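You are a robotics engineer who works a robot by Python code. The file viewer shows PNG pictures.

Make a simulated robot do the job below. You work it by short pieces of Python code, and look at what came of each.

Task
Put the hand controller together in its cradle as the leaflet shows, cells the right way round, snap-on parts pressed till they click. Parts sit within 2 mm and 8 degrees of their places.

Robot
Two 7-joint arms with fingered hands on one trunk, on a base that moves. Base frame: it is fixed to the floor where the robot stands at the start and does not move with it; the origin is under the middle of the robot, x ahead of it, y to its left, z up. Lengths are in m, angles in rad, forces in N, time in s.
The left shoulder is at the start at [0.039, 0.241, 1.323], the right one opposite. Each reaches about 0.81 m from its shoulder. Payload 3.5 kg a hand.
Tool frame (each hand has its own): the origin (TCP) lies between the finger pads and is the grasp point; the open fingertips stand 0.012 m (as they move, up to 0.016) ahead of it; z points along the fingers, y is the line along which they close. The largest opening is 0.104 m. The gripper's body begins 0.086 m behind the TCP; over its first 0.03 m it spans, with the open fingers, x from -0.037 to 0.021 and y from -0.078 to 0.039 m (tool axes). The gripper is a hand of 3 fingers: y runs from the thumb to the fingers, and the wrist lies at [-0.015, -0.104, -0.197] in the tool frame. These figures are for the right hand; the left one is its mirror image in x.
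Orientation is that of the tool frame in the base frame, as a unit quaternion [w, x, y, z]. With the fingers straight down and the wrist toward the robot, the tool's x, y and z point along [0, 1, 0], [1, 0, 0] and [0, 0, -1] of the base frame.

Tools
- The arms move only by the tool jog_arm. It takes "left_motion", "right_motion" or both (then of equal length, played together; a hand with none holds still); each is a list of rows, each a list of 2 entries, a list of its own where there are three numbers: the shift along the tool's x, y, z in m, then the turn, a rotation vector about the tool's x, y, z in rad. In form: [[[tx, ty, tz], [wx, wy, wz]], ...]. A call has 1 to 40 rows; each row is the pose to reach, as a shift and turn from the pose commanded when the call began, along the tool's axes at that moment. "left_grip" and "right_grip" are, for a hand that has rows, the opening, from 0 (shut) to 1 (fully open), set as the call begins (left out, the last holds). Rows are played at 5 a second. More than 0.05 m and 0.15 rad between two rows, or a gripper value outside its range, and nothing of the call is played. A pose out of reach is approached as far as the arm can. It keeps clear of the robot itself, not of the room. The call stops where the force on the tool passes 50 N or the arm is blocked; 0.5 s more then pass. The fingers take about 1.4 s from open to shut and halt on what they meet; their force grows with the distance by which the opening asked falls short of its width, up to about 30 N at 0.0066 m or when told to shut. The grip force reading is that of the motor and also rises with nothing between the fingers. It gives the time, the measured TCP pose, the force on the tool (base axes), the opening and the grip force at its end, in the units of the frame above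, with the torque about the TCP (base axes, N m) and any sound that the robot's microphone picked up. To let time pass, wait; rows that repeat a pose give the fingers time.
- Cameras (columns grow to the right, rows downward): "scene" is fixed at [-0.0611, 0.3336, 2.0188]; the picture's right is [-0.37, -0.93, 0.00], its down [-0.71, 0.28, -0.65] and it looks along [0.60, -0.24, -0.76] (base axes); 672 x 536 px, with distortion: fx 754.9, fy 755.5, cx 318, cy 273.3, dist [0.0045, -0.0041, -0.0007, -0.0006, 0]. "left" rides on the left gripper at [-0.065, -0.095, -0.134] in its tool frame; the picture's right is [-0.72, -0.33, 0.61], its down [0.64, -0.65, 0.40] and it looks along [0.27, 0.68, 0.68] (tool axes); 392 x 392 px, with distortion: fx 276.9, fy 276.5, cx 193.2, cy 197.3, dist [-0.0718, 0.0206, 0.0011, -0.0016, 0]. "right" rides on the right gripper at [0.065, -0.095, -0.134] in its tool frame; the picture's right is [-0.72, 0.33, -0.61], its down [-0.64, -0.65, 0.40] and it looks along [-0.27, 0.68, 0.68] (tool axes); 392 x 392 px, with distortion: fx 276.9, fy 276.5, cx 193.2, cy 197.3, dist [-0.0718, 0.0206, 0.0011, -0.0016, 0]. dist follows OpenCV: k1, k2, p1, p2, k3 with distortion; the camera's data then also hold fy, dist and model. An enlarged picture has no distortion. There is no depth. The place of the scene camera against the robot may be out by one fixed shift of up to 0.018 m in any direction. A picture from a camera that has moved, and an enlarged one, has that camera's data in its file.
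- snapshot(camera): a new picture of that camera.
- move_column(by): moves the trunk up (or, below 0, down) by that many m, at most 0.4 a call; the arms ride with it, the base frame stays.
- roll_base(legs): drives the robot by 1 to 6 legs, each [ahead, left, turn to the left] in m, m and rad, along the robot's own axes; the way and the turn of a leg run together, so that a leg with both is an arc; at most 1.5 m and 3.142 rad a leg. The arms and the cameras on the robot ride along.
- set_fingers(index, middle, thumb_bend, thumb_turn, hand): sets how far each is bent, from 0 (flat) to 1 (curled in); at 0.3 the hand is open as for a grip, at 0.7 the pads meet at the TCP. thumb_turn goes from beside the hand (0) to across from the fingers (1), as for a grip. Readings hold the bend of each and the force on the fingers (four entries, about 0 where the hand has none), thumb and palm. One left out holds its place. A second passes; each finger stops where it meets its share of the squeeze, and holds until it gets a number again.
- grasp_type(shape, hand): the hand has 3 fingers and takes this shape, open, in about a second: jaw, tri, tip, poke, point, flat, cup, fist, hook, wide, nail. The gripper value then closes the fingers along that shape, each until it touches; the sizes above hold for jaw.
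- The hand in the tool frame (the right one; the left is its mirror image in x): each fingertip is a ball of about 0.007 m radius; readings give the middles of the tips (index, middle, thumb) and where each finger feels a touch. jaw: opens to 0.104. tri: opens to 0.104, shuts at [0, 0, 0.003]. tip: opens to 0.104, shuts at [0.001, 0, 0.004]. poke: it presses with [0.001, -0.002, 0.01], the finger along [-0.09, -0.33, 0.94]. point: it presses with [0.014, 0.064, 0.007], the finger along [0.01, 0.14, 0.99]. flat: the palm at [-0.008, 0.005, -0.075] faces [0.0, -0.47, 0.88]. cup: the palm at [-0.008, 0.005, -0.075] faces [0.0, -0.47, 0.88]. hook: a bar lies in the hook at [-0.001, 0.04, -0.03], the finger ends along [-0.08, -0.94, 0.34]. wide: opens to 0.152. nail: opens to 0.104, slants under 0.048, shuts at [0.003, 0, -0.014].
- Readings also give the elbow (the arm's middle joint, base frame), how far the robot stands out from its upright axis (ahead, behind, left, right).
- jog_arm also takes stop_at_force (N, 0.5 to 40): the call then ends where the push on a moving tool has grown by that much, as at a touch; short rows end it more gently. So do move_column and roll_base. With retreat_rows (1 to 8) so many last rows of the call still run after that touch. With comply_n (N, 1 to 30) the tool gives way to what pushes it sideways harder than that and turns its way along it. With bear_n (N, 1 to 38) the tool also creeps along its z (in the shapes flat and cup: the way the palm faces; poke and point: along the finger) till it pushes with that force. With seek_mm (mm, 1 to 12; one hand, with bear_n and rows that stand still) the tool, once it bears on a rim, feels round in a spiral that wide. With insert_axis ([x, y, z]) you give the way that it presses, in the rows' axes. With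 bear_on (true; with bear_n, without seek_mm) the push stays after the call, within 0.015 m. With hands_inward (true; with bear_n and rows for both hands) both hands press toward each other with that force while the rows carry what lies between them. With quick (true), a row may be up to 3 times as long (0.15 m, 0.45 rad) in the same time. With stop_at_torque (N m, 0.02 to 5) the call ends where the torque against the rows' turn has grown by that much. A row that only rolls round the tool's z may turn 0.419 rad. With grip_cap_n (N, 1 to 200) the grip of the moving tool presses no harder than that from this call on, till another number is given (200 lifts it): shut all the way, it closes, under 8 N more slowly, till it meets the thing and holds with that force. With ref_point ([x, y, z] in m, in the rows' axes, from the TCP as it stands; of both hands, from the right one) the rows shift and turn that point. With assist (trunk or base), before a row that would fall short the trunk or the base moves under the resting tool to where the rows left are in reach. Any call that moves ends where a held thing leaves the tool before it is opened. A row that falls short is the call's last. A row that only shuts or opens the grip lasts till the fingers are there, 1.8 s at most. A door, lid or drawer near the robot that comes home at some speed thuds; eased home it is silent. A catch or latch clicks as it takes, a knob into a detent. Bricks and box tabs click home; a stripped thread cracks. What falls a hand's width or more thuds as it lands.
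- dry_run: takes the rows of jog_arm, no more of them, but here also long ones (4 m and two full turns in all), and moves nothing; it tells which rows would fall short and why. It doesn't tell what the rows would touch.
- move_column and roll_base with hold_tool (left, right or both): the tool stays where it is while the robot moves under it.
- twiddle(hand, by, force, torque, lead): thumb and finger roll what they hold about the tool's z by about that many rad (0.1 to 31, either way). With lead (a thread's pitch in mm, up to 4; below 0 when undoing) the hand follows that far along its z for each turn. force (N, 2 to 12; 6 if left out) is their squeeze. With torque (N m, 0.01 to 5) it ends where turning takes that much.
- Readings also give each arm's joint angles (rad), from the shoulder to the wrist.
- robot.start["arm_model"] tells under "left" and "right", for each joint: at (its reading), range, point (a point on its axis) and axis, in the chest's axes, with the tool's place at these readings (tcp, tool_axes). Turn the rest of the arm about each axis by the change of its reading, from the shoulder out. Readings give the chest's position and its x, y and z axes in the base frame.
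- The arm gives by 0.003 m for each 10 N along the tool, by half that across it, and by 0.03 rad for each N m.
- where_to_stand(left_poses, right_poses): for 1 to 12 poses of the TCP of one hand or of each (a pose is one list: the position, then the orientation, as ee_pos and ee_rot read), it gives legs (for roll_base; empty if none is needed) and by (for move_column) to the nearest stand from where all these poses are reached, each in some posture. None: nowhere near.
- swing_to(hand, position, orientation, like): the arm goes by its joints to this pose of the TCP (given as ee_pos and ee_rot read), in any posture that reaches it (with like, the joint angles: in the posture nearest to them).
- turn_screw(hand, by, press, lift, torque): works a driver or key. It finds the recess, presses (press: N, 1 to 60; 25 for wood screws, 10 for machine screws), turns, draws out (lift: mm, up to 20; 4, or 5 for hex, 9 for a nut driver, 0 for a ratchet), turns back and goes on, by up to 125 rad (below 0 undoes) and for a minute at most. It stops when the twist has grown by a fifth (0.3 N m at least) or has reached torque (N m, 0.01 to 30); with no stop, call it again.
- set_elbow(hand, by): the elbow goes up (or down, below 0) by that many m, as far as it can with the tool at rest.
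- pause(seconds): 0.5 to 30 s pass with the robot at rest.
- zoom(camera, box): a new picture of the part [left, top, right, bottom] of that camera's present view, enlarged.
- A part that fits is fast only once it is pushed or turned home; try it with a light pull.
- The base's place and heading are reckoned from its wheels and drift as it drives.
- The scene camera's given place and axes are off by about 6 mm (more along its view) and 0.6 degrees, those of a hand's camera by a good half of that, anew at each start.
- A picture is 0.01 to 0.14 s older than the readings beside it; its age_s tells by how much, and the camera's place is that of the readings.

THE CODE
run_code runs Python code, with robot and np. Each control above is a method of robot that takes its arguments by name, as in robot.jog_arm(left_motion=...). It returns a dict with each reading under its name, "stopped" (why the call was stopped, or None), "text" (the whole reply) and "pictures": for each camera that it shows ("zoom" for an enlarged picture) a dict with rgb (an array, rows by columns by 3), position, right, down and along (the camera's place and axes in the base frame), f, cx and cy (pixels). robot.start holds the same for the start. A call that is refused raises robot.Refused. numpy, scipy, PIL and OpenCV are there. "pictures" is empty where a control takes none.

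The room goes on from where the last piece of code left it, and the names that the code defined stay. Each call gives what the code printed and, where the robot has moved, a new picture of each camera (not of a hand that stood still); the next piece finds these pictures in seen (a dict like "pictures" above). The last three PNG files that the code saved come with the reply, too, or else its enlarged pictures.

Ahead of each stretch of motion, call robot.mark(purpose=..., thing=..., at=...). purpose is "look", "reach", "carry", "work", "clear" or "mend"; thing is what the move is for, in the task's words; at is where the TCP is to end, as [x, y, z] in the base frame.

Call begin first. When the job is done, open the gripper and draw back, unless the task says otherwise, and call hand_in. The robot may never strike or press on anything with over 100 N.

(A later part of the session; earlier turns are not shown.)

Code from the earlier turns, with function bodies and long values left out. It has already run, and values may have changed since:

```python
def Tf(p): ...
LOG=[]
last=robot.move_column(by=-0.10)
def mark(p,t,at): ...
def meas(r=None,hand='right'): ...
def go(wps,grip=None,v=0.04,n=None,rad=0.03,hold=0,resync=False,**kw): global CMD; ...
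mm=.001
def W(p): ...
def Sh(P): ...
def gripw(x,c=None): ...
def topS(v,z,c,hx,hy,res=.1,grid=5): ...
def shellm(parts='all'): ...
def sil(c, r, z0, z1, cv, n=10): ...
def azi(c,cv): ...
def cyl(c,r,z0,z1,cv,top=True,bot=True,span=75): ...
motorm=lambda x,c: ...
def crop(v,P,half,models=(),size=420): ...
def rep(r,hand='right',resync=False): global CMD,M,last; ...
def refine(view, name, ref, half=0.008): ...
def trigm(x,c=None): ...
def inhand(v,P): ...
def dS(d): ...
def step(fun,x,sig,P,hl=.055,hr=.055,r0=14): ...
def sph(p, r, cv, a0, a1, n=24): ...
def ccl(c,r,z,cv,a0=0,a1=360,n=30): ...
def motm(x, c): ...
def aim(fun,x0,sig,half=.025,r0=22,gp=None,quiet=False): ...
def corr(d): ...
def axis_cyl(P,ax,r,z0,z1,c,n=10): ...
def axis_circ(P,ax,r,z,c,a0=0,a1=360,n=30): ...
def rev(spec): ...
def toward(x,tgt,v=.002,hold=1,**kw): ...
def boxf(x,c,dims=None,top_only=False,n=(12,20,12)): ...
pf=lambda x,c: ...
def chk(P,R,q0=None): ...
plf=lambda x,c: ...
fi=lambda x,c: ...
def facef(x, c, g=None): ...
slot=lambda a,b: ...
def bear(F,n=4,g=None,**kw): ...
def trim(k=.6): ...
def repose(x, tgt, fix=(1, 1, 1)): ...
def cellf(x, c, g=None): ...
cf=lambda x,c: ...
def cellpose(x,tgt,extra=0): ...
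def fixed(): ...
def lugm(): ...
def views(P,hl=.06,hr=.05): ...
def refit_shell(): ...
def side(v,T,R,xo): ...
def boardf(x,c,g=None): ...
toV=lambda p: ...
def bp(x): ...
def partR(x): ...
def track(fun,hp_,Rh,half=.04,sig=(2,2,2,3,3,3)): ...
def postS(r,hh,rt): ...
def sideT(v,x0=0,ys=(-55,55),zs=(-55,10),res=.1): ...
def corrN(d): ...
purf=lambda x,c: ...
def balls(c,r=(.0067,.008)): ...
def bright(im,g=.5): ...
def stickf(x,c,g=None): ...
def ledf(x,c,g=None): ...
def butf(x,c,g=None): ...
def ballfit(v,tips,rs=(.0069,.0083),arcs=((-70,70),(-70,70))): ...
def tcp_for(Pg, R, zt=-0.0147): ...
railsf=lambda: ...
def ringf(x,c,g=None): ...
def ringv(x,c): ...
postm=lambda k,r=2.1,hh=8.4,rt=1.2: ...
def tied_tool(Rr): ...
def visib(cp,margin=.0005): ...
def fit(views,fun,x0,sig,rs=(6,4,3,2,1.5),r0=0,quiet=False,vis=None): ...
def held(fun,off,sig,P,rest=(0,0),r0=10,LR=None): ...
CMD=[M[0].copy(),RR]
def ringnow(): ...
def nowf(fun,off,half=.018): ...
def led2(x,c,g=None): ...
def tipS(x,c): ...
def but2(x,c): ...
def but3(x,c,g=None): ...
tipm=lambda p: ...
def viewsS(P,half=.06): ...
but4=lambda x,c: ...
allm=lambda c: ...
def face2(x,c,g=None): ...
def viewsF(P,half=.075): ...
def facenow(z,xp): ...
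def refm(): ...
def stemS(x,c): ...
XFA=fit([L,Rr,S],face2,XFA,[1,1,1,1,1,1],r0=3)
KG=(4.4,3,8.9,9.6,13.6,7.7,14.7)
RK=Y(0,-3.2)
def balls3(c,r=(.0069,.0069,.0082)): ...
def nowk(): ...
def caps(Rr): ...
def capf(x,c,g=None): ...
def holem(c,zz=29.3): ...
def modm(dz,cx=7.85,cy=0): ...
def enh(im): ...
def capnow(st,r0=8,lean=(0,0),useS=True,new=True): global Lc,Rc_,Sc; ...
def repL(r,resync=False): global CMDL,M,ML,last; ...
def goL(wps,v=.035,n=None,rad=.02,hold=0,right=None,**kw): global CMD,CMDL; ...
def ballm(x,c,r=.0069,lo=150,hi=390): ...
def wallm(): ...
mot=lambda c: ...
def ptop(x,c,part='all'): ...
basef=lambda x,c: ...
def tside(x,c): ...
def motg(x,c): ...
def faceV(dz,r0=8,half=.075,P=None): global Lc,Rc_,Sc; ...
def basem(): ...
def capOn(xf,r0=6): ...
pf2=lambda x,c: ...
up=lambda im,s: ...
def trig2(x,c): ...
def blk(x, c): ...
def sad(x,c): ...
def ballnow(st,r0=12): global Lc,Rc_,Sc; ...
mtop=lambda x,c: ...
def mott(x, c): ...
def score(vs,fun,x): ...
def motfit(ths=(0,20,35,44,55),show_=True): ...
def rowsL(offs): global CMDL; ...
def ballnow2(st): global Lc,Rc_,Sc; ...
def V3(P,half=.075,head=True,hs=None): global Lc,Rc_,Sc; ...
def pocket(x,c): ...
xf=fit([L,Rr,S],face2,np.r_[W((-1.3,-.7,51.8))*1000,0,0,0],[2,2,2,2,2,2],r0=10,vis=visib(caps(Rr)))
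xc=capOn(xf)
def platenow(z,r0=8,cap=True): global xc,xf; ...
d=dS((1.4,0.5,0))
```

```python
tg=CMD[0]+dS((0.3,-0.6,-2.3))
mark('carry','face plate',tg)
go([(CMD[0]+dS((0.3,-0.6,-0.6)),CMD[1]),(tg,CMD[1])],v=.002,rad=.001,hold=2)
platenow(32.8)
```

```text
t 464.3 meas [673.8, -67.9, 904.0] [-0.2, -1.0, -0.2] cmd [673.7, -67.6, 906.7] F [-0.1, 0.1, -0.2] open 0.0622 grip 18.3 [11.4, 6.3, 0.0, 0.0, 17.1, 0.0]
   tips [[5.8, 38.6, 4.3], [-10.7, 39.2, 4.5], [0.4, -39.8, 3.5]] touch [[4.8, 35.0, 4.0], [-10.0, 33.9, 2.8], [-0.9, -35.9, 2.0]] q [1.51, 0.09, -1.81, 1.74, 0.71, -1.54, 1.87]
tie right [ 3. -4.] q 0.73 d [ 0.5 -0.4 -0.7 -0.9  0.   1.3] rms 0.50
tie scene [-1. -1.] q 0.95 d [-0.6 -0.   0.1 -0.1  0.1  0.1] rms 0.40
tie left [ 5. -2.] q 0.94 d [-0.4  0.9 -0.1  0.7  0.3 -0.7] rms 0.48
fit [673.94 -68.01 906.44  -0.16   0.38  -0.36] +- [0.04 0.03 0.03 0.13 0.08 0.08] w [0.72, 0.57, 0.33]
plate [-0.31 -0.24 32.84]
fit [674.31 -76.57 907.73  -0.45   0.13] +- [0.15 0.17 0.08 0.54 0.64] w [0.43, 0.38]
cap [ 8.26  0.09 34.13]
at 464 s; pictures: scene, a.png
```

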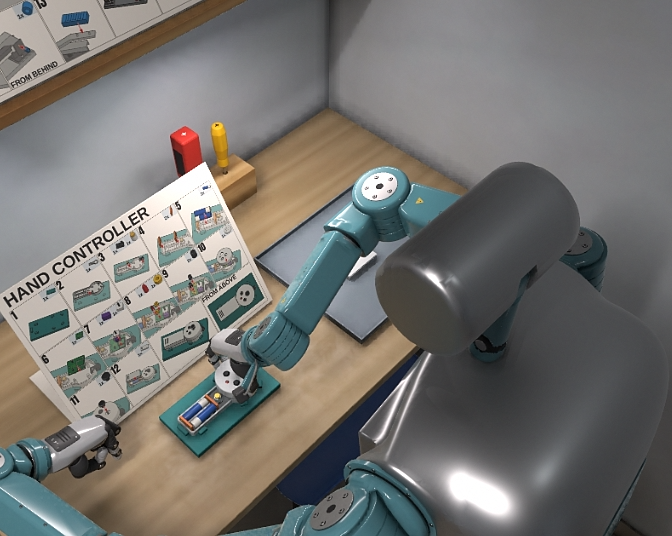

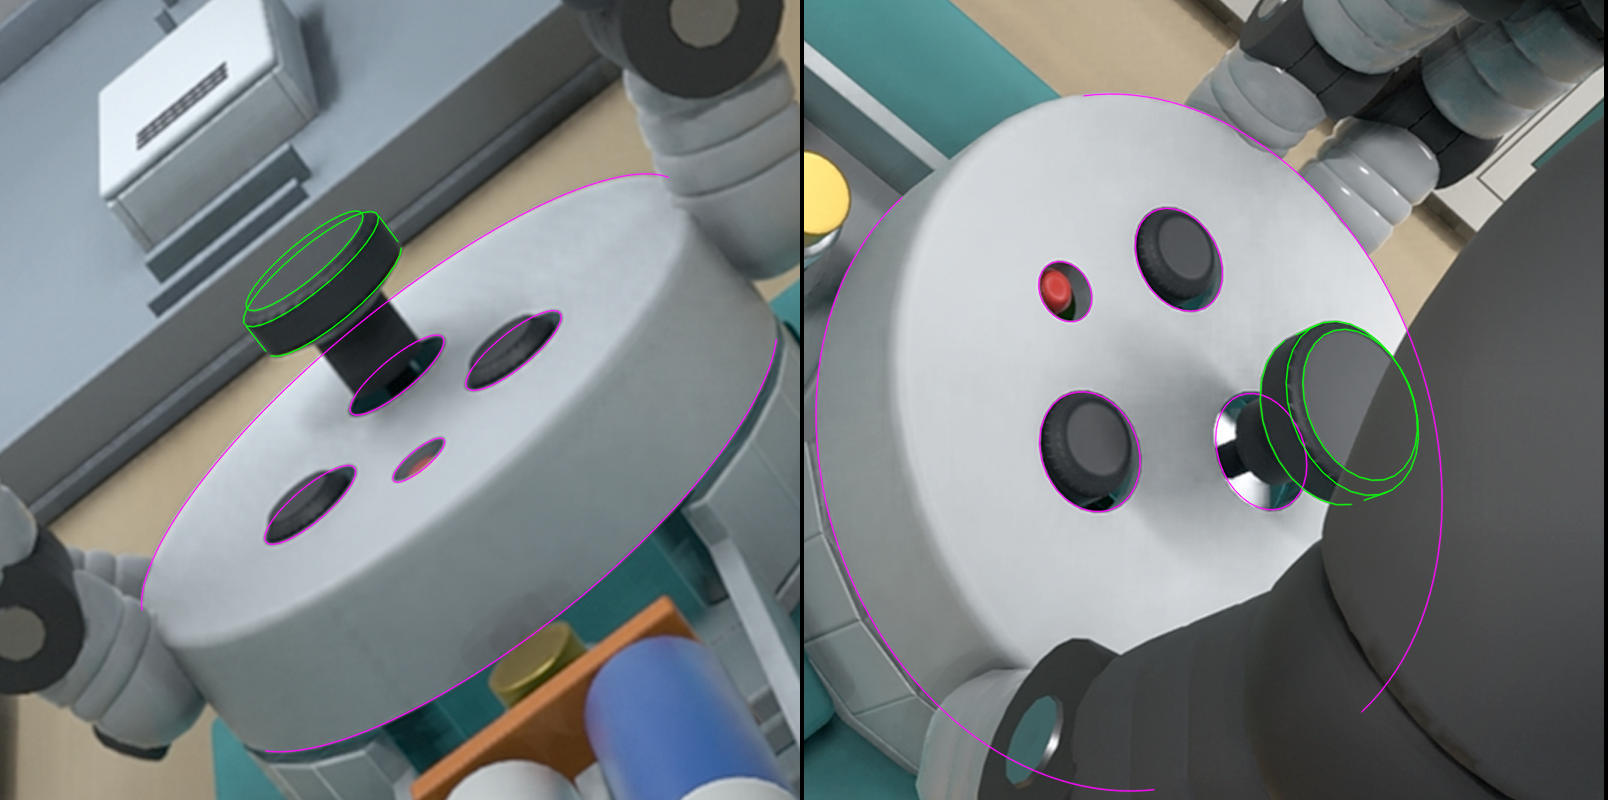

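```python
print(KG)
capb=np.array(xc[:3])*mm
tgK=capb-RK@(np.array([-2,-0.6,15.2])*mm)
print('tgK',tgK,'off',CMD[0]-M[0])
mark('clear','face plate',CMD[0]+[0,0,.018])
go([(CMD[0]+[0,0,.0006],CMD[1])],grip=.80,n=2,hold=1)
mark('reach','thumb cap on the stick module',tgK)
p1=CMD[0]+[0,0,.012]
go([(p1,CMD[1]),(tgK+[0,0,.0035],RK)],v=.008,rad=.006)
```

```text
(4.4, 3, 8.9, 9.6, 13.6, 7.7, 14.7)
tgK [ 0.6741 -0.0746  0.9229] off [-0.0001  0.0003  0.0027]
t 465.9 meas [673.8, -67.9, 904.1] [-0.2, -1.0, -0.2] cmd [673.7, -67.6, 907.3] F [0.8, 0.5, -0.6] open 0.0822 grip 0.1 [0.0, 0.1, 0.1, 0.0, 0.0, 0.0]
   tips [[6.3, 49.0, 3.8], [-10.7, 48.9, 3.3], [-0.4, -49.6, 3.5]] touch [] q [1.51, 0.09, -1.81, 1.74, 0.71, -1.54, 1.87]
t 467.2 meas [673.5, -74.8, 923.5] [-0.1, -3.0, 0.1] cmd [674.1, -74.6, 926.4] F [-0.2, 0.2, -0.2] open 0.0822 grip 0.2 [0.0, 0.0, 0.1, 0.0, 0.0, 0.0]
   tips [[6.3, 49.0, 3.8], [-10.7, 48.9, 3.3], [-0.4, -49.6, 3.5]] touch [] q [1.56, 0.11, -1.8, 1.81, 0.71, -1.57, 1.9]
at 467 s; pictures: scene, right
```

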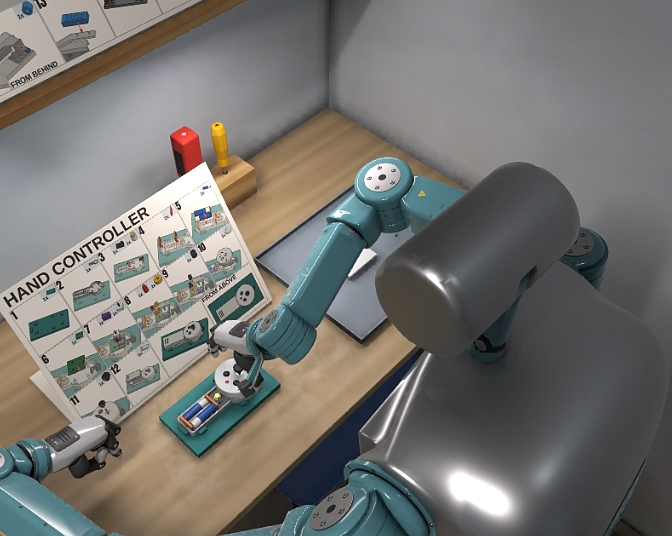

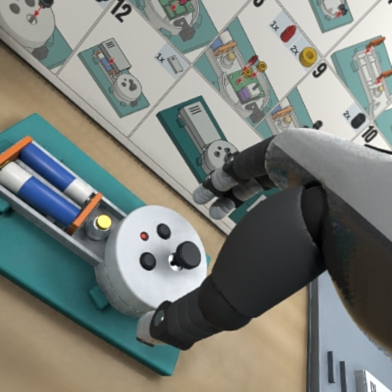

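```python
platenow(32.6)
capb=np.array(xc[:3])*mm
print('cap in hand',(M[1].T@(capb-M[0])*1000).round(2))
```

```text
tie right [ 6. -4.] q 0.75 d [-0.4 -0.  -0.3 -0.7  0.7  1.6] rms 0.55
tie scene [-1. -1.] q 0.95 d [-0.6 -0.   0.1 -0.1  0.1  0.1] rms 0.40
tie left [ 4. -1.] q 0.95 d [-0.4  0.9 -0.   0.6  0.3 -0.7] rms 0.46
fit [673.94 -67.77 906.14  -0.63   0.07  -0.17] +- [0.03 0.03 0.03 0.13 0.08 0.08] w [0.68, 0.67, 0.42]
plate [-0.54 -0.23 32.54]
fit [674.19 -76.46 907.7   -0.03  -0.37] +- [0.13 0.12 0.07 0.49 0.5 ] w [0.43, 0.68]
cap [ 8.14 -0.03 34.1 ]
cap in hand [-1.66 -0.17 15.76]
at 467 s; pictures: a.png
```

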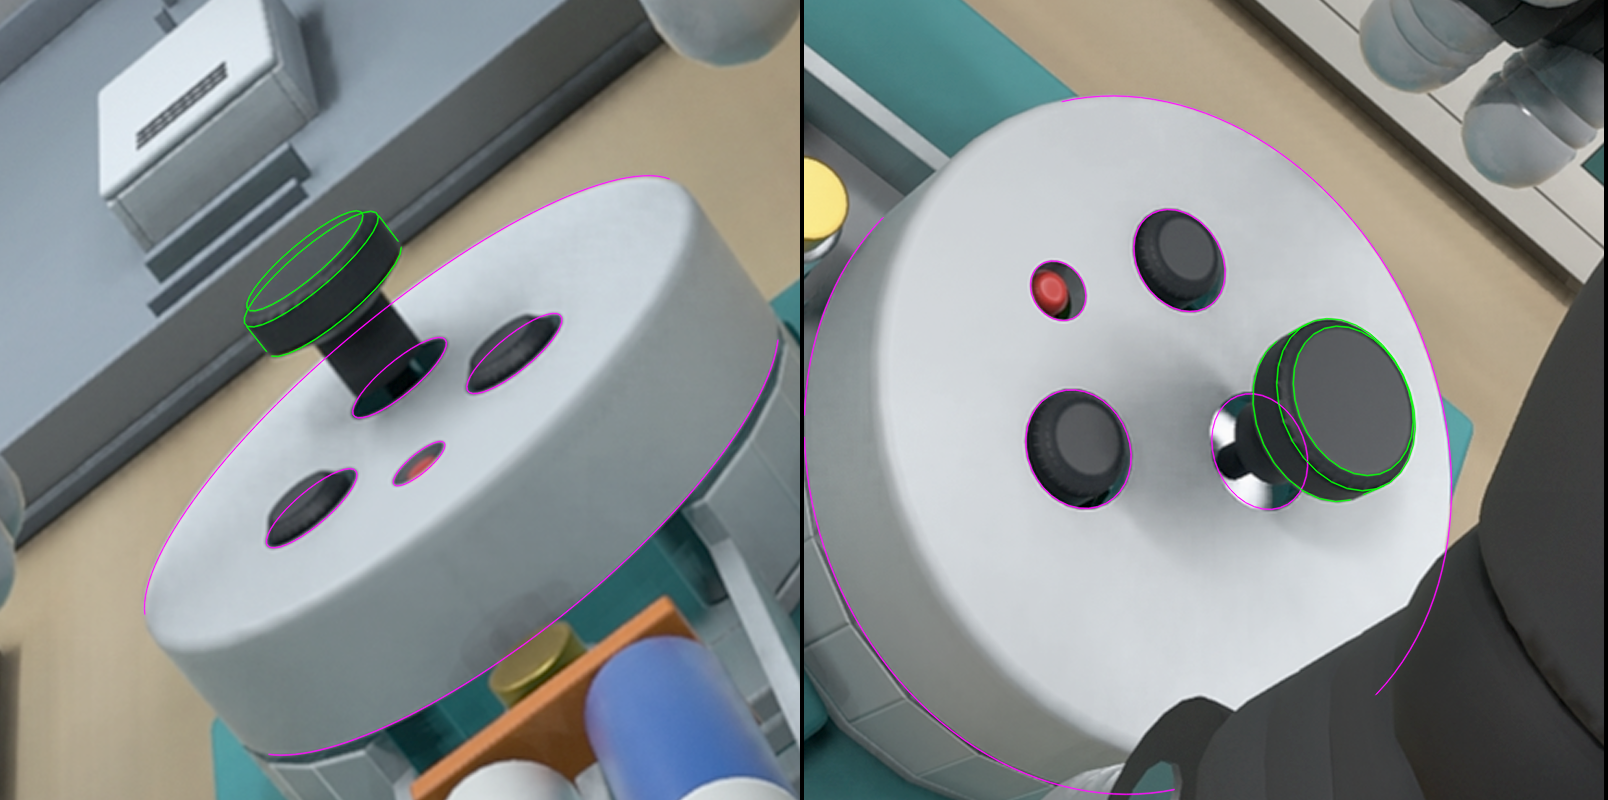

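```python
go([(CMD[0]+[0,-.0002,-.0006],RK)],grip=.25,n=2,hold=2)
platenow(32.6)
capb=np.array(xc[:3])*mm
print('cap in hand',(M[1].T@(capb-M[0])*1000).round(2))
```

```text
t 469.4 meas [673.8, -74.9, 923.3] [-0.2, -3.0, 0.1] cmd [674.1, -74.8, 925.8] F [0.1, 0.2, -0.1] open 0.0254 grip 0.0 [0.0, 0.0, 0.0, 0.0, 0.1, 0.0]
   tips [[6.2, 19.6, 4.3], [-10.4, 19.5, 4.0], [-0.2, -21.3, 2.5]] touch [] q [1.56, 0.11, -1.8, 1.81, 0.72, -1.57, 1.9]
tie right [ 6. -3.] q 0.75 d [-0.3 -0.1 -0.2 -0.9  0.8  1.6] rms 0.55
tie scene [-1. -1.] q 0.94 d [-0.6 -0.   0.  -0.1  0.1  0.1] rms 0.40
tie left [ 4. -1.] q 0.94 d [-0.2  0.6 -0.2  0.6  0.5 -0.9] rms 0.48
fit [673.97 -67.76 906.15  -0.54   0.13  -0.19] +- [0.03 0.03 0.04 0.13 0.1  0.09] w [0.66, 0.57, 0.39]
plate [-0.55 -0.21 32.55]
fit [674.2  -76.52 907.69  -0.04  -0.18] +- [0.13 0.13 0.07 0.49 0.51] w [0.48, 0.46]
cap [ 8.21 -0.02 34.09]
cap in hand [-1.65 -0.44 15.59]
at 469 s; pictures: scene, right, a.png
```

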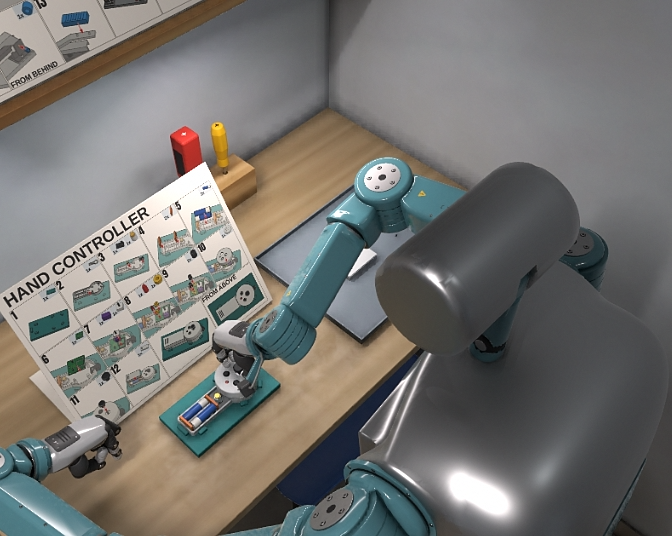

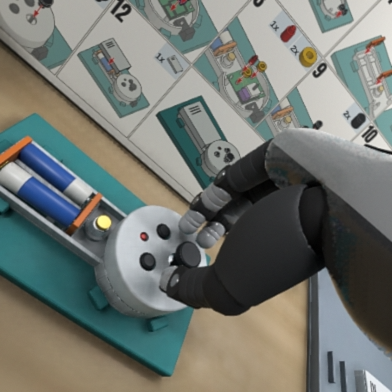

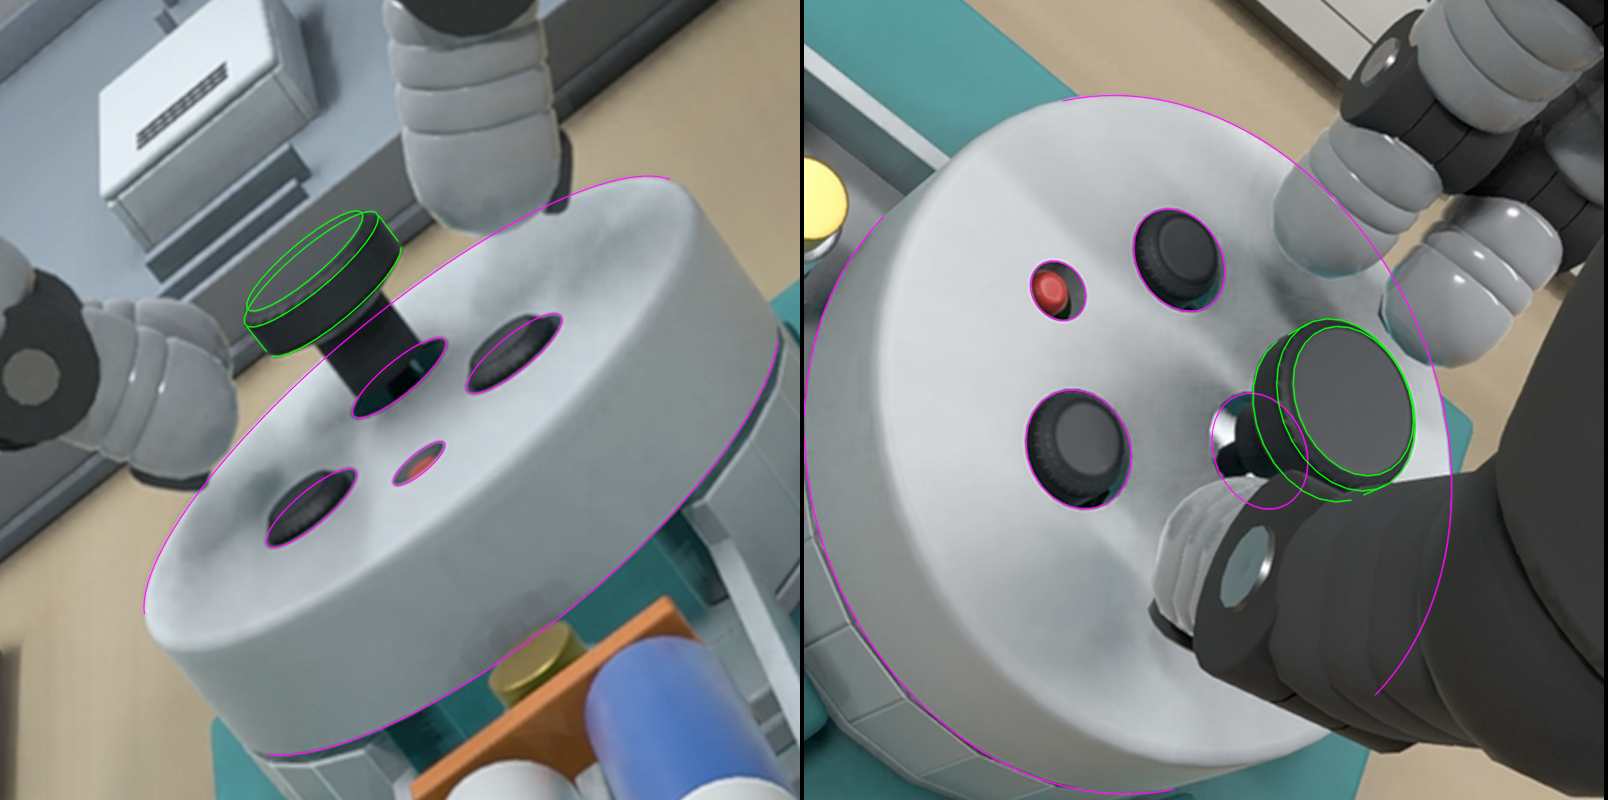

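```python
go([(CMD[0]+[-.0004,0,-.0004],RK)],grip=0,n=2,hold=3,grip_cap_n=6)
platenow(32.6)
capb=np.array(xc[:3])*mm
print('cap in hand',(M[1].T@(capb-M[0])*1000).round(2))
```

```text
t 471.1 meas [674.3, -74.4, 922.3] [-0.2, -3.0, 0.1] cmd [673.7, -74.8, 925.4] F [0.1, -0.1, 0.1] open 0.0117 grip 3.8 [1.9, 2.3, 0.0, 0.0, 3.5, 0.0]
   tips [[6.4, 10.1, 3.6], [-10.9, 11.2, 3.9], [0.2, -14.9, 2.3]] touch [[1.6, 5.3, 2.9], [-7.8, 6.8, 3.6], [-0.9, -9.0, 3.2]] q [1.56, 0.11, -1.81, 1.81, 0.71, -1.57, 1.9]
tie right [ 6. -7.] q 0.72 d [-0.5 -0.3 -0.8 -1.5  1.1  2.5] rms 0.54
tie scene [-1. -1.] q 0.94 d [-0.6 -0.1 -0.  -0.1  0.1  0.1] rms 0.41
tie left [ 4. -1.] q 0.95 d [-0.4  0.9 -0.   0.7  0.4 -0.6] rms 0.48
fit [674.   -67.77 906.14  -0.5    0.13  -0.21] +- [0.03 0.03 0.04 0.14 0.09 0.1 ] w [0.65, 0.57, 0.35]
plate [-0.54 -0.18 32.54]
fit [673.34 -76.44 907.77  -1.46  -0.73] +- [0.24 0.2  0.11 1.09 0.71] w [0.15, 0.21]
cap [ 8.13 -0.88 34.17]
cap in hand [-2.11 -1.73 14.49]
at 471 s; pictures: scene, right, a.png
```

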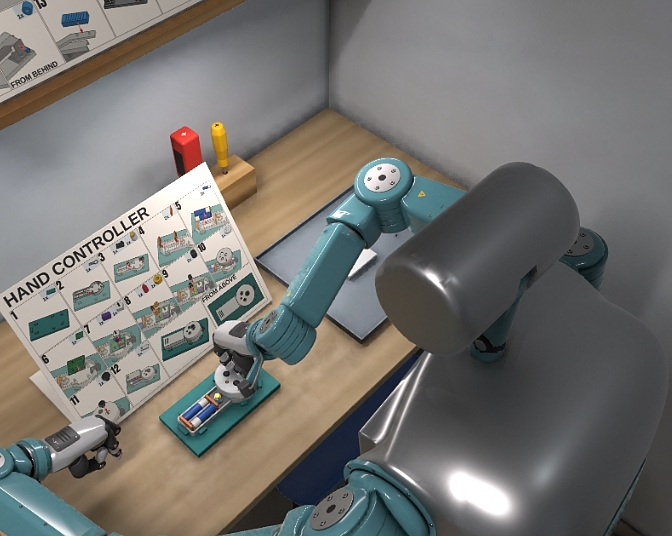

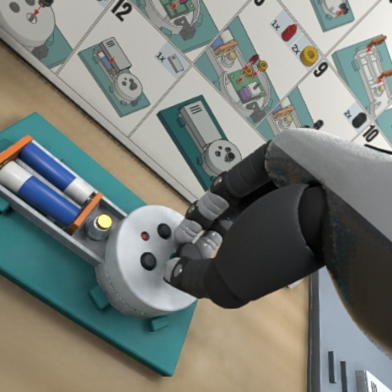

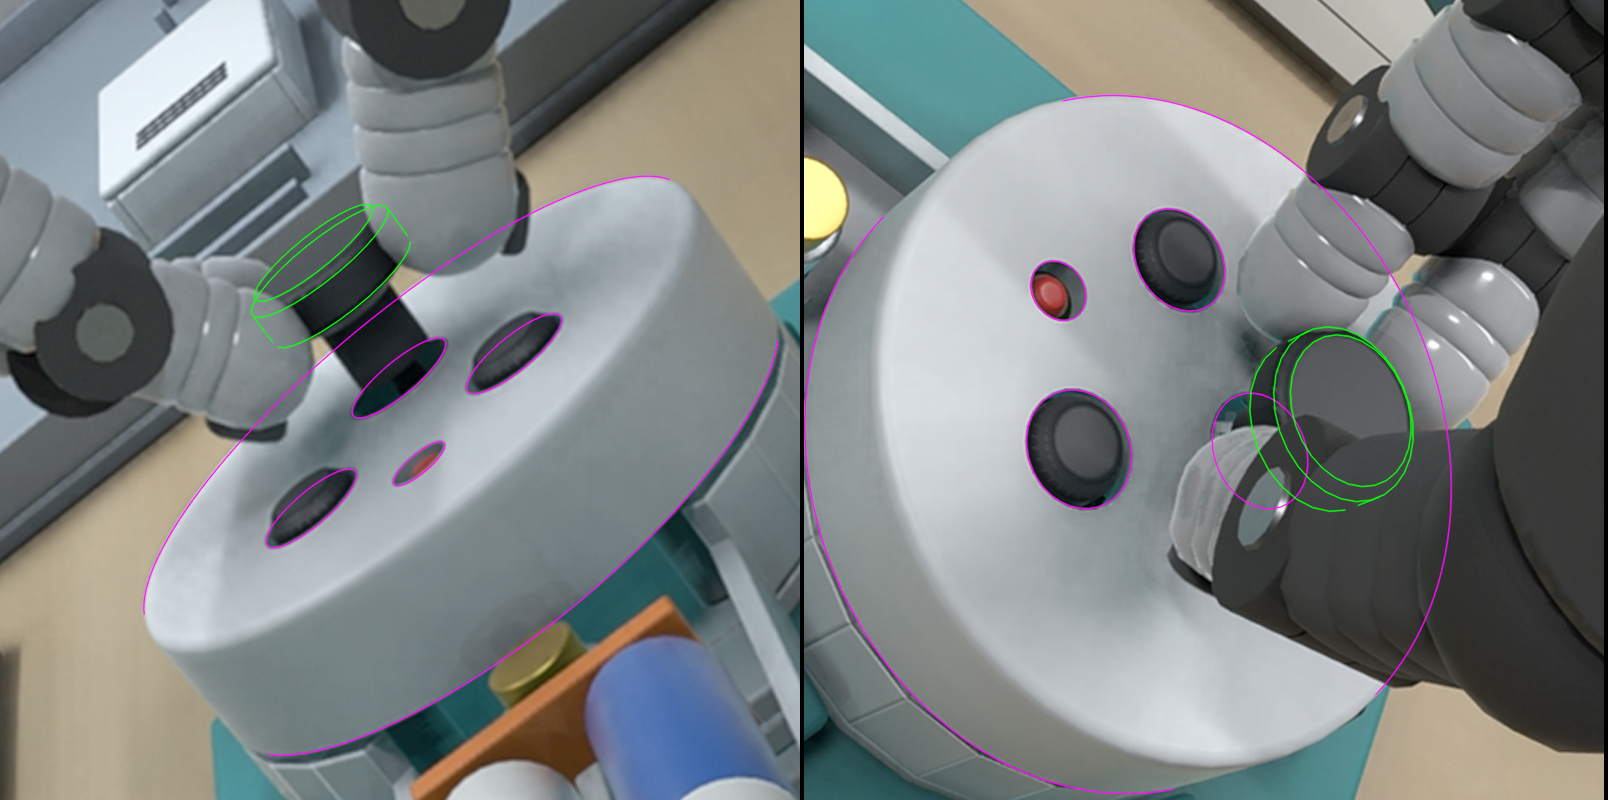

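```python
mark('work','stick module (pressed through its thumb cap)',M[0]+[0.0007,0,-.0014])
go([(CMD[0]+[.0007,0,-.0002],RK)],n=2,hold=1)
platenow(32.6)
```

```text
t 471.8 meas [674.3, -74.4, 922.4] [-0.2, -3.0, 0.1] cmd [674.4, -74.8, 925.2] F [0.1, -0.2, -0.3] open 0.0115 grip 4.1 [2.0, 2.3, 0.0, 0.0, 3.6, 0.0]
   tips [[6.4, 10.1, 3.6], [-10.9, 11.2, 3.9], [0.2, -14.9, 2.3]] touch [[2.2, 6.1, 4.2], [-8.3, 6.6, 4.2], [-1.5, -8.7, 2.8]] q [1.56, 0.11, -1.81, 1.81, 0.71, -1.57, 1.9]
tie right [ 6. -7.] q 0.72 d [-0.4 -0.3 -0.9 -1.3  1.1  2.5] rms 0.57
tie scene [-1. -1.] q 0.95 d [-0.6 -0.1  0.  -0.1  0.1  0.1] rms 0.40
tie left [ 4. -1.] q 0.95 d [-0.3  0.9 -0.   0.7  0.4 -0.6] rms 0.48
fit [673.98 -67.79 906.14  -0.53   0.13  -0.21] +- [0.03 0.03 0.04 0.13 0.09 0.1 ] w [0.65, 0.58, 0.35]
plate [-0.52 -0.19 32.54]
fit [673.41 -76.61 907.72  -1.87  -0.7 ] +- [0.25 0.21 0.12 1.1  0.75] w [0.16, 0.21]
cap [ 8.3  -0.81 34.12]
at 472 s; pictures: scene, a.png
```

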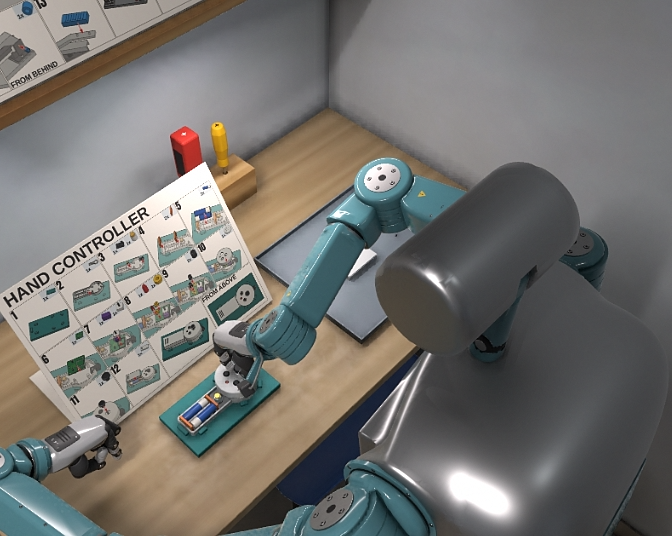

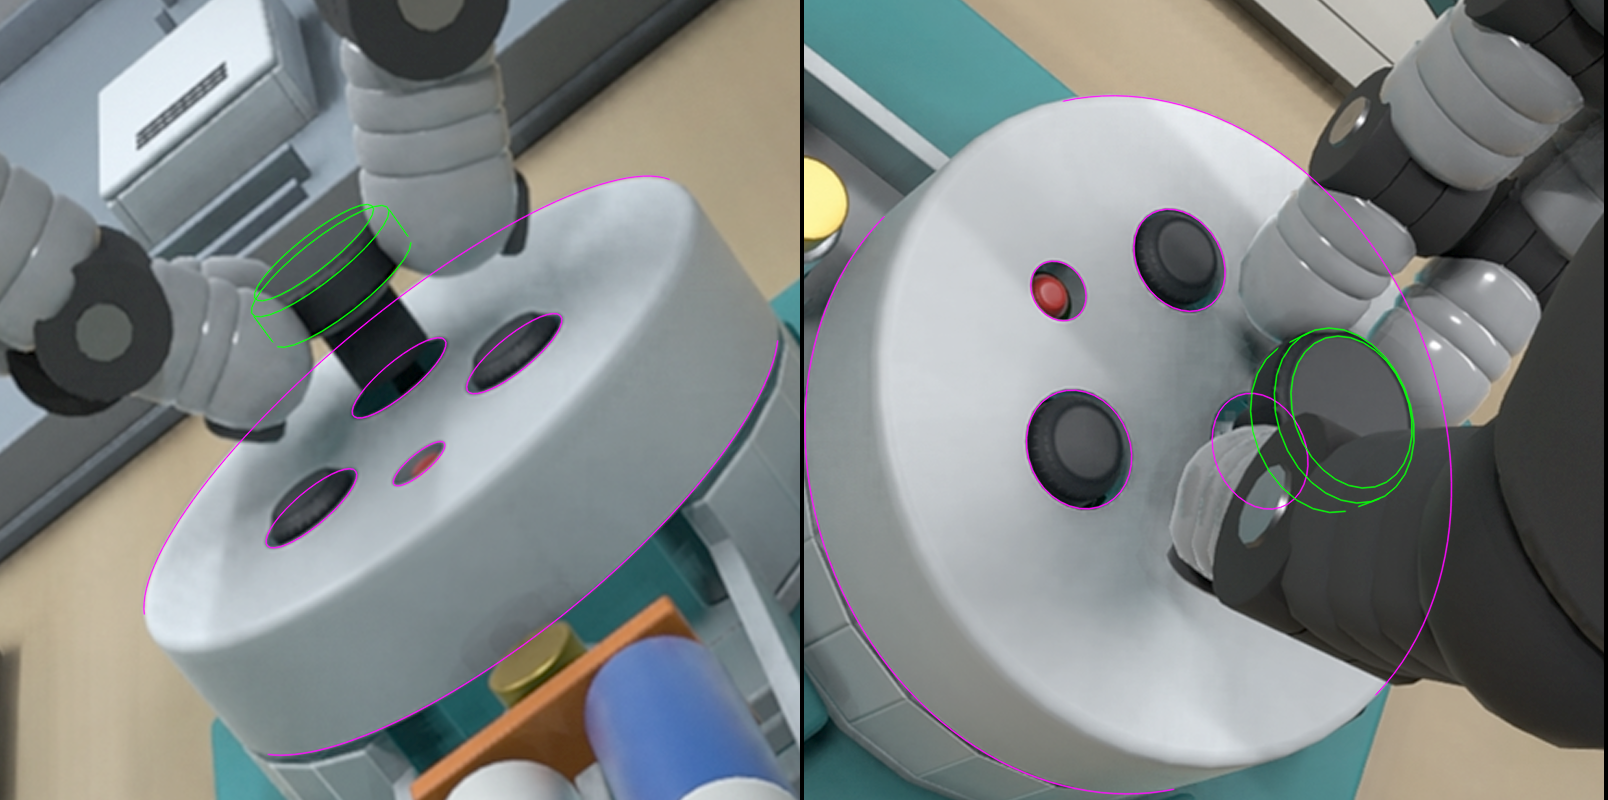

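```python
go([(CMD[0]+[.0008,0,-.0002],RK)],n=2,hold=1)
platenow(32.6)
```

```text
t 472.5 meas [674.9, -75.0, 922.1] [-0.1, -2.9, 0.1] cmd [675.2, -74.8, 925.0] F [-1.4, -0.0, -0.6] open 0.0115 grip 4.2 [2.0, 2.2, 0.1, 0.0, 3.8, 0.1]
   tips [[6.4, 10.1, 3.6], [-10.9, 11.2, 3.9], [0.2, -14.9, 2.3]] touch [[1.8, 5.9, 3.3], [-8.3, 6.9, 4.1], [-0.4, -8.9, 3.4]] q [1.56, 0.11, -1.81, 1.81, 0.71, -1.57, 1.9]
tie right [ 4. -5.] q 0.76 d [-0.1 -0.2 -0.1 -0.4  0.5  1.1] rms 0.53
tie scene [-1. -1.] q 0.95 d [-0.6 -0.1  0.  -0.1  0.1  0.1] rms 0.40
tie left [ 4. -1.] q 0.95 d [-0.4  0.9 -0.1  0.6  0.3 -0.5] rms 0.47
fit [674.03 -67.8  906.15  -0.52   0.11  -0.23] +- [0.03 0.03 0.04 0.13 0.09 0.1 ] w [0.65, 0.57, 0.36]
plate [-0.51 -0.15 32.55]
fit [673.91 -77.21 907.7   -0.62  -1.05] +- [0.24 0.21 0.11 1.16 0.72] w [0.17, 0.18]
cap [ 8.89 -0.31 34.1 ]
at 473 s; pictures: scene, a.png
```

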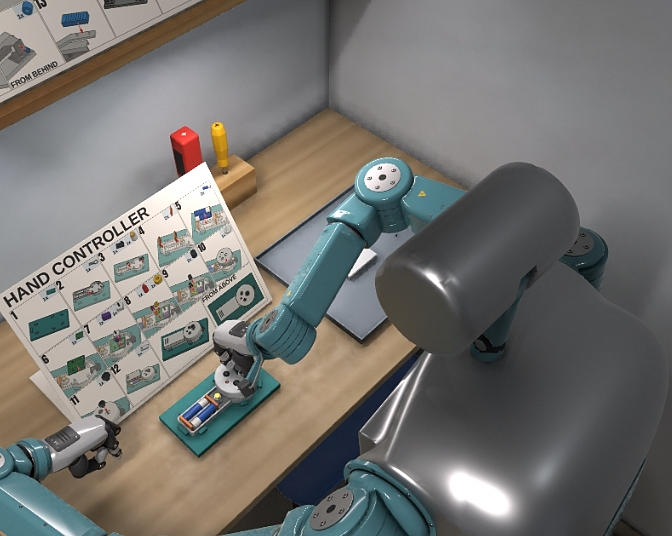

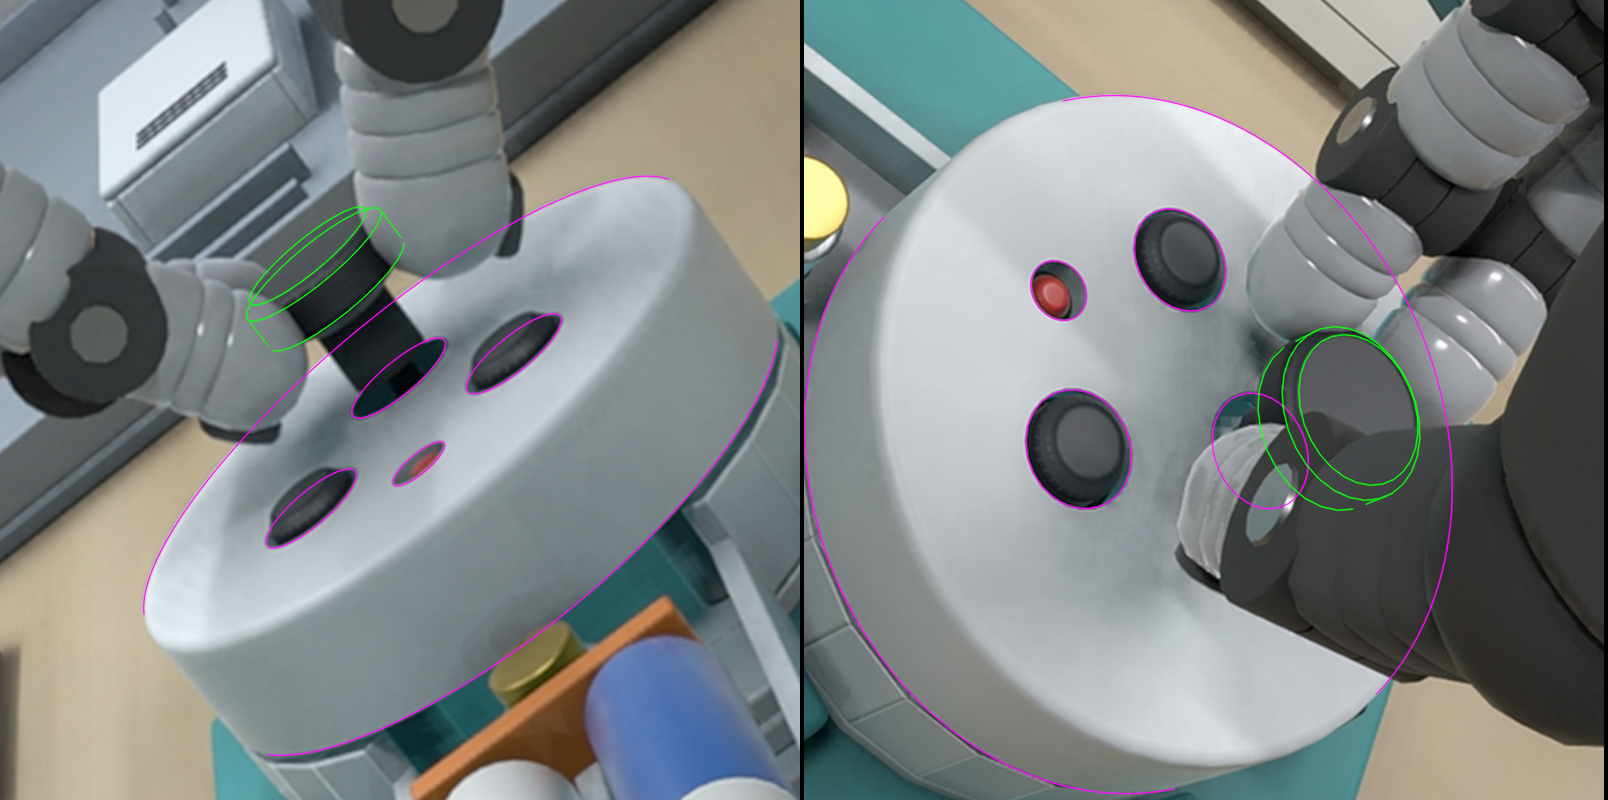

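```python
rw=[[[0.0006,-0.0003,0],[0,0,0]]]*5
r=rep(robot.jog_arm(right_motion=rw,bear_n=4));CMD[0]=M[0]+[0,0,-.0012]
platenow(32.6)
```

```text
t 473.7 meas [675.7, -74.0, 919.5] [-0.2, -3.0, 0.1] cmd [675.2, -74.8, 925.0] F [-0.5, -0.1, 2.4] open 0.0115 grip 5.9 [2.7, 3.9, 0.0, 0.0, 6.1, 0.0]
   tips [[6.4, 10.1, 3.6], [-11.0, 12.4, 4.1], [0.2, -14.9, 2.3]] touch [[1.5, 5.3, 2.8], [-8.5, 7.9, 4.2], [-1.5, -8.6, 3.2]] q [1.55, 0.11, -1.81, 1.8, 0.71, -1.56, 1.9]
tie right [ 5. -6.] q 0.75 d [-1.2  0.2  0.6 -0.8  0.7  2.3] rms 0.54
tie scene [-1. -1.] q 0.95 d [-0.6 -0.1 -0.  -0.1  0.1  0.1] rms 0.41
tie left [ 5. -1.] q 0.95 d [-0.3  0.6 -0.   0.6  0.5 -0.6] rms 0.48
fit [673.96 -67.77 906.17  -0.61   0.17  -0.2 ] +- [0.03 0.03 0.04 0.14 0.1  0.1 ] w [0.66, 0.5, 0.34]
plate [-0.54 -0.21 32.57]
fit [674.36 -76.37 906.13   0.14   0.38] +- [0.23 0.22 0.12 1.   0.77] w [0.15, 0.22]
cap [ 8.06  0.14 32.53]
at 474 s; pictures: scene, a.png
```

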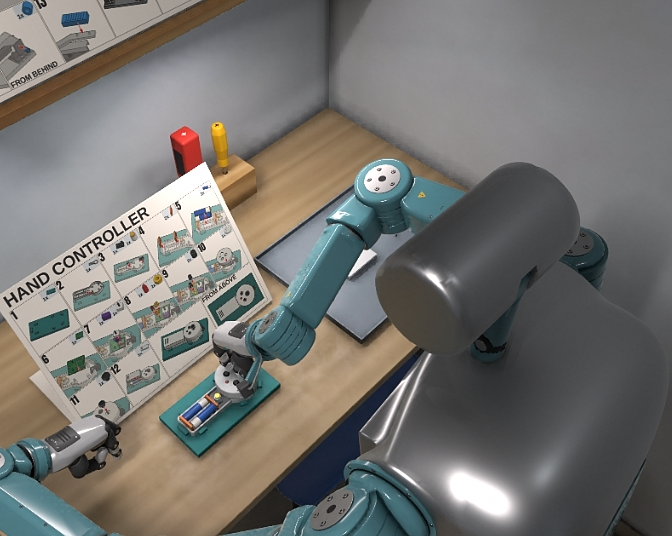

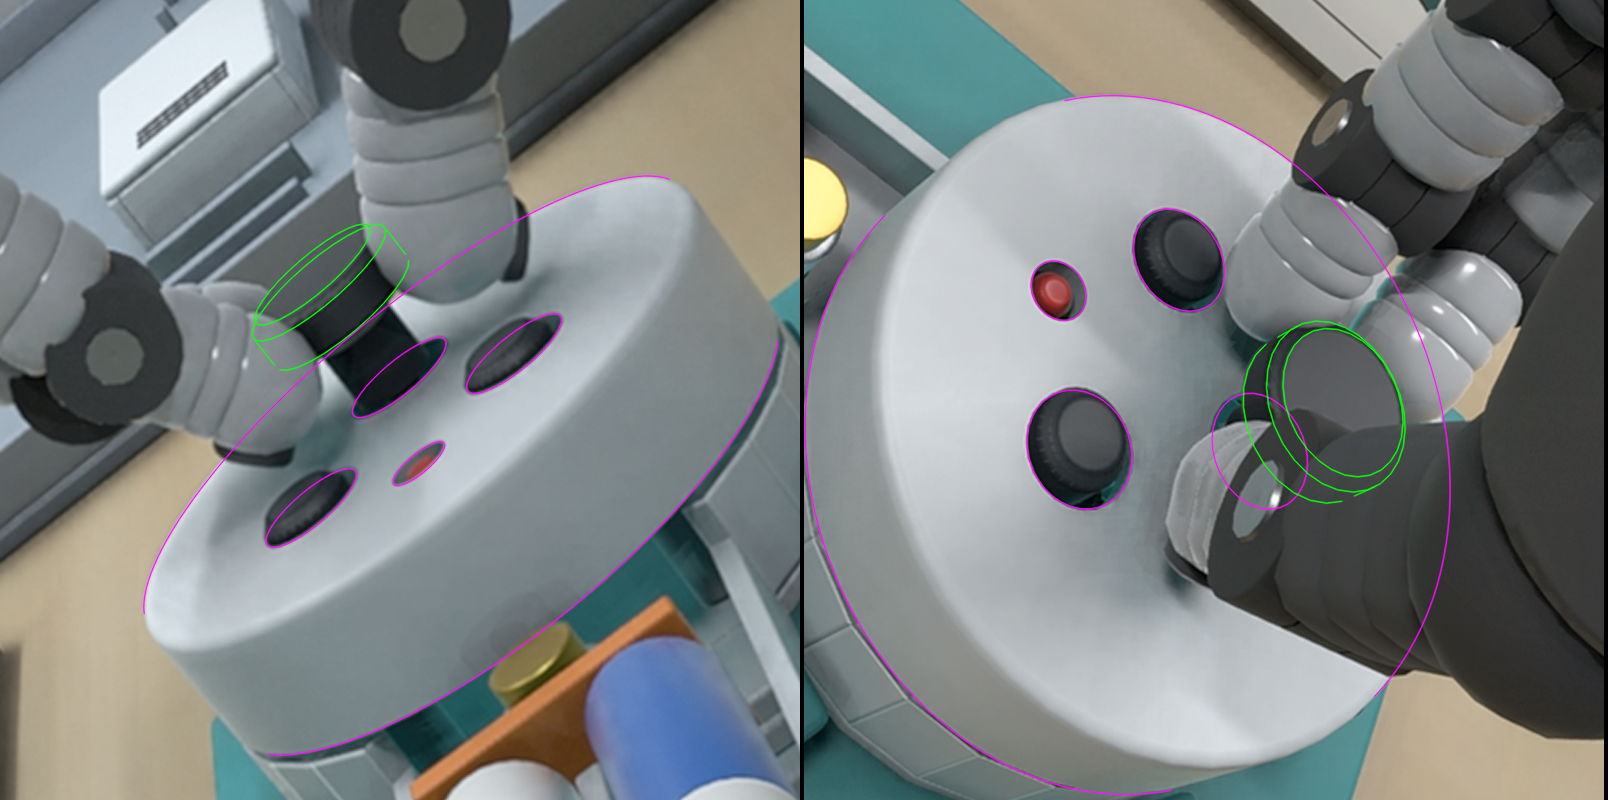

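```python
print(last['text'])
print(len(LOG))
for i,r in enumerate(LOG):
    ls=[l for l in r['text'].split('\n') if 'heard' in l]
    if ls:
        P,R,al=meas(r,'right')
        print(i,r['t'],ls,np.round(Sh(P),1),np.round(Tf(r.get('right_mean force',r['right_wrist_force'])),1),r['right_opening'])
```

```text
t: 473.7
left_ee_pos: [0.5674, 0.439, 0.9121]
left_ee_rot: [0.174, 0.952, 0.251, -0.002]
left_wrist_force: [0.5, -0.4, -0.5]
left_mean force: [0.04, -0.11, 0.12]
left_wrist_torque: [0.0, 0.0, 0.01]
left_opening: 0.0
left_grasp_force: 0.1
left_shape: poke
left_bend: [0.71, 0.93, 1.0, 1.0]
left_finger forces: [0.1, 0.0, 0.0, 0.0, 0.0, 0.1]
left_fingertips: [[-0.0021, 0.0012, 0.003], [0.0087, -0.0036, -0.0466], [-0.0061, -0.0037, -0.0407]]
left_joint angles: [0.867, 0.52, -0.23, 0.988, 1.541, -1.805, -1.447]
left_elbow: [0.2996, 0.4215, 1.0545]
right_ee_pos: [0.6452, 0.2124, 0.9199]
right_ee_rot: [0.013, 0.542, 0.84, 0.022]
right_wrist_force: [-0.9, -0.2, 2.7]
right_mean force: [-0.42, -0.25, 2.35]
right_wrist_torque: [-0.03, 0.05, -0.03]
right_opening: 0.0115
right_grasp_force: 5.9
right_shape: jaw
right_bend: [0.68, 0.67, 0.64, 1.0]
right_finger forces: [2.7, 3.9, 0.0, 0.0, 6.1, 0.0]
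right_fingertips: [[0.0064, 0.0101, 0.0036], [-0.011, 0.0124, 0.0041], [0.0002, -0.0149, 0.0023]]
right_touch: [[0.0015, 0.0053, 0.0028], [-0.0085, 0.0079, 0.0042], [-0.0015, -0.0086, 0.0032]]
right_joint angles: [1.55, 0.11, -1.808, 1.798, 0.707, -1.56, 1.895]
right_elbow: [0.6926, -0.0779, 1.1757]
right joints allow a turn about the tool's z of: [1.745, -1.222]
trunk travel left (down, up): [-0.319, 0.435]
robot x, y, heading: [0.2611, -0.0408, 0.519]
stands out: [0.577, 0.24, 0.482, 0.306]
chest position: [0.2946, -0.0222, 1.2252]
chest axes: [[0.8635, 0.4917, -0.1124], [-0.4948, 0.869, 0.0], [0.0977, 0.0556, 0.9937]]
267
111 207.1 ['heard: snap'] [ 11.5 -19.4  27.6] [-0.  -0.1  0.9] 0.0143
121 224.7 ['heard: snap'] [ 9.8  3.6 27.3] [-0.  -0.2  2.5] 0.0001
195 355.4 ['heard: snap'] [ 1.3  0.7 33.1] [-0.4 -0.7  4.3] 0.0651
210 381.4 ['heard: snap'] [ 6.3  0.5 45.3] [-0.  -0.2  0.4] 0.0241
212 384.8 ['heard: pop'] [ 7.8 15.4 54.4] [-0.5 -0.3  7.1] 0.0237
237 423.8 ['heard: snap'] [ 2.1  0.2 34.5] [-0.1 -0.1  0. ] 0.0903
240 429.9 ['heard: pop'] [ 2.6  0.8 37.2] [ 0.1 -0.  -0.2] 0.0642
250 448.2 ['heard: snap'] [37.8  1.  61.8] [ 0.2 -0.3 -0.3] 0.0647
253 452.8 ['heard: snap'] [37.8  0.9 61.8] [ 0.2 -0.1 -0.1] 0.0641
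at 474 s; pictures: none, as the robot has not moved
```

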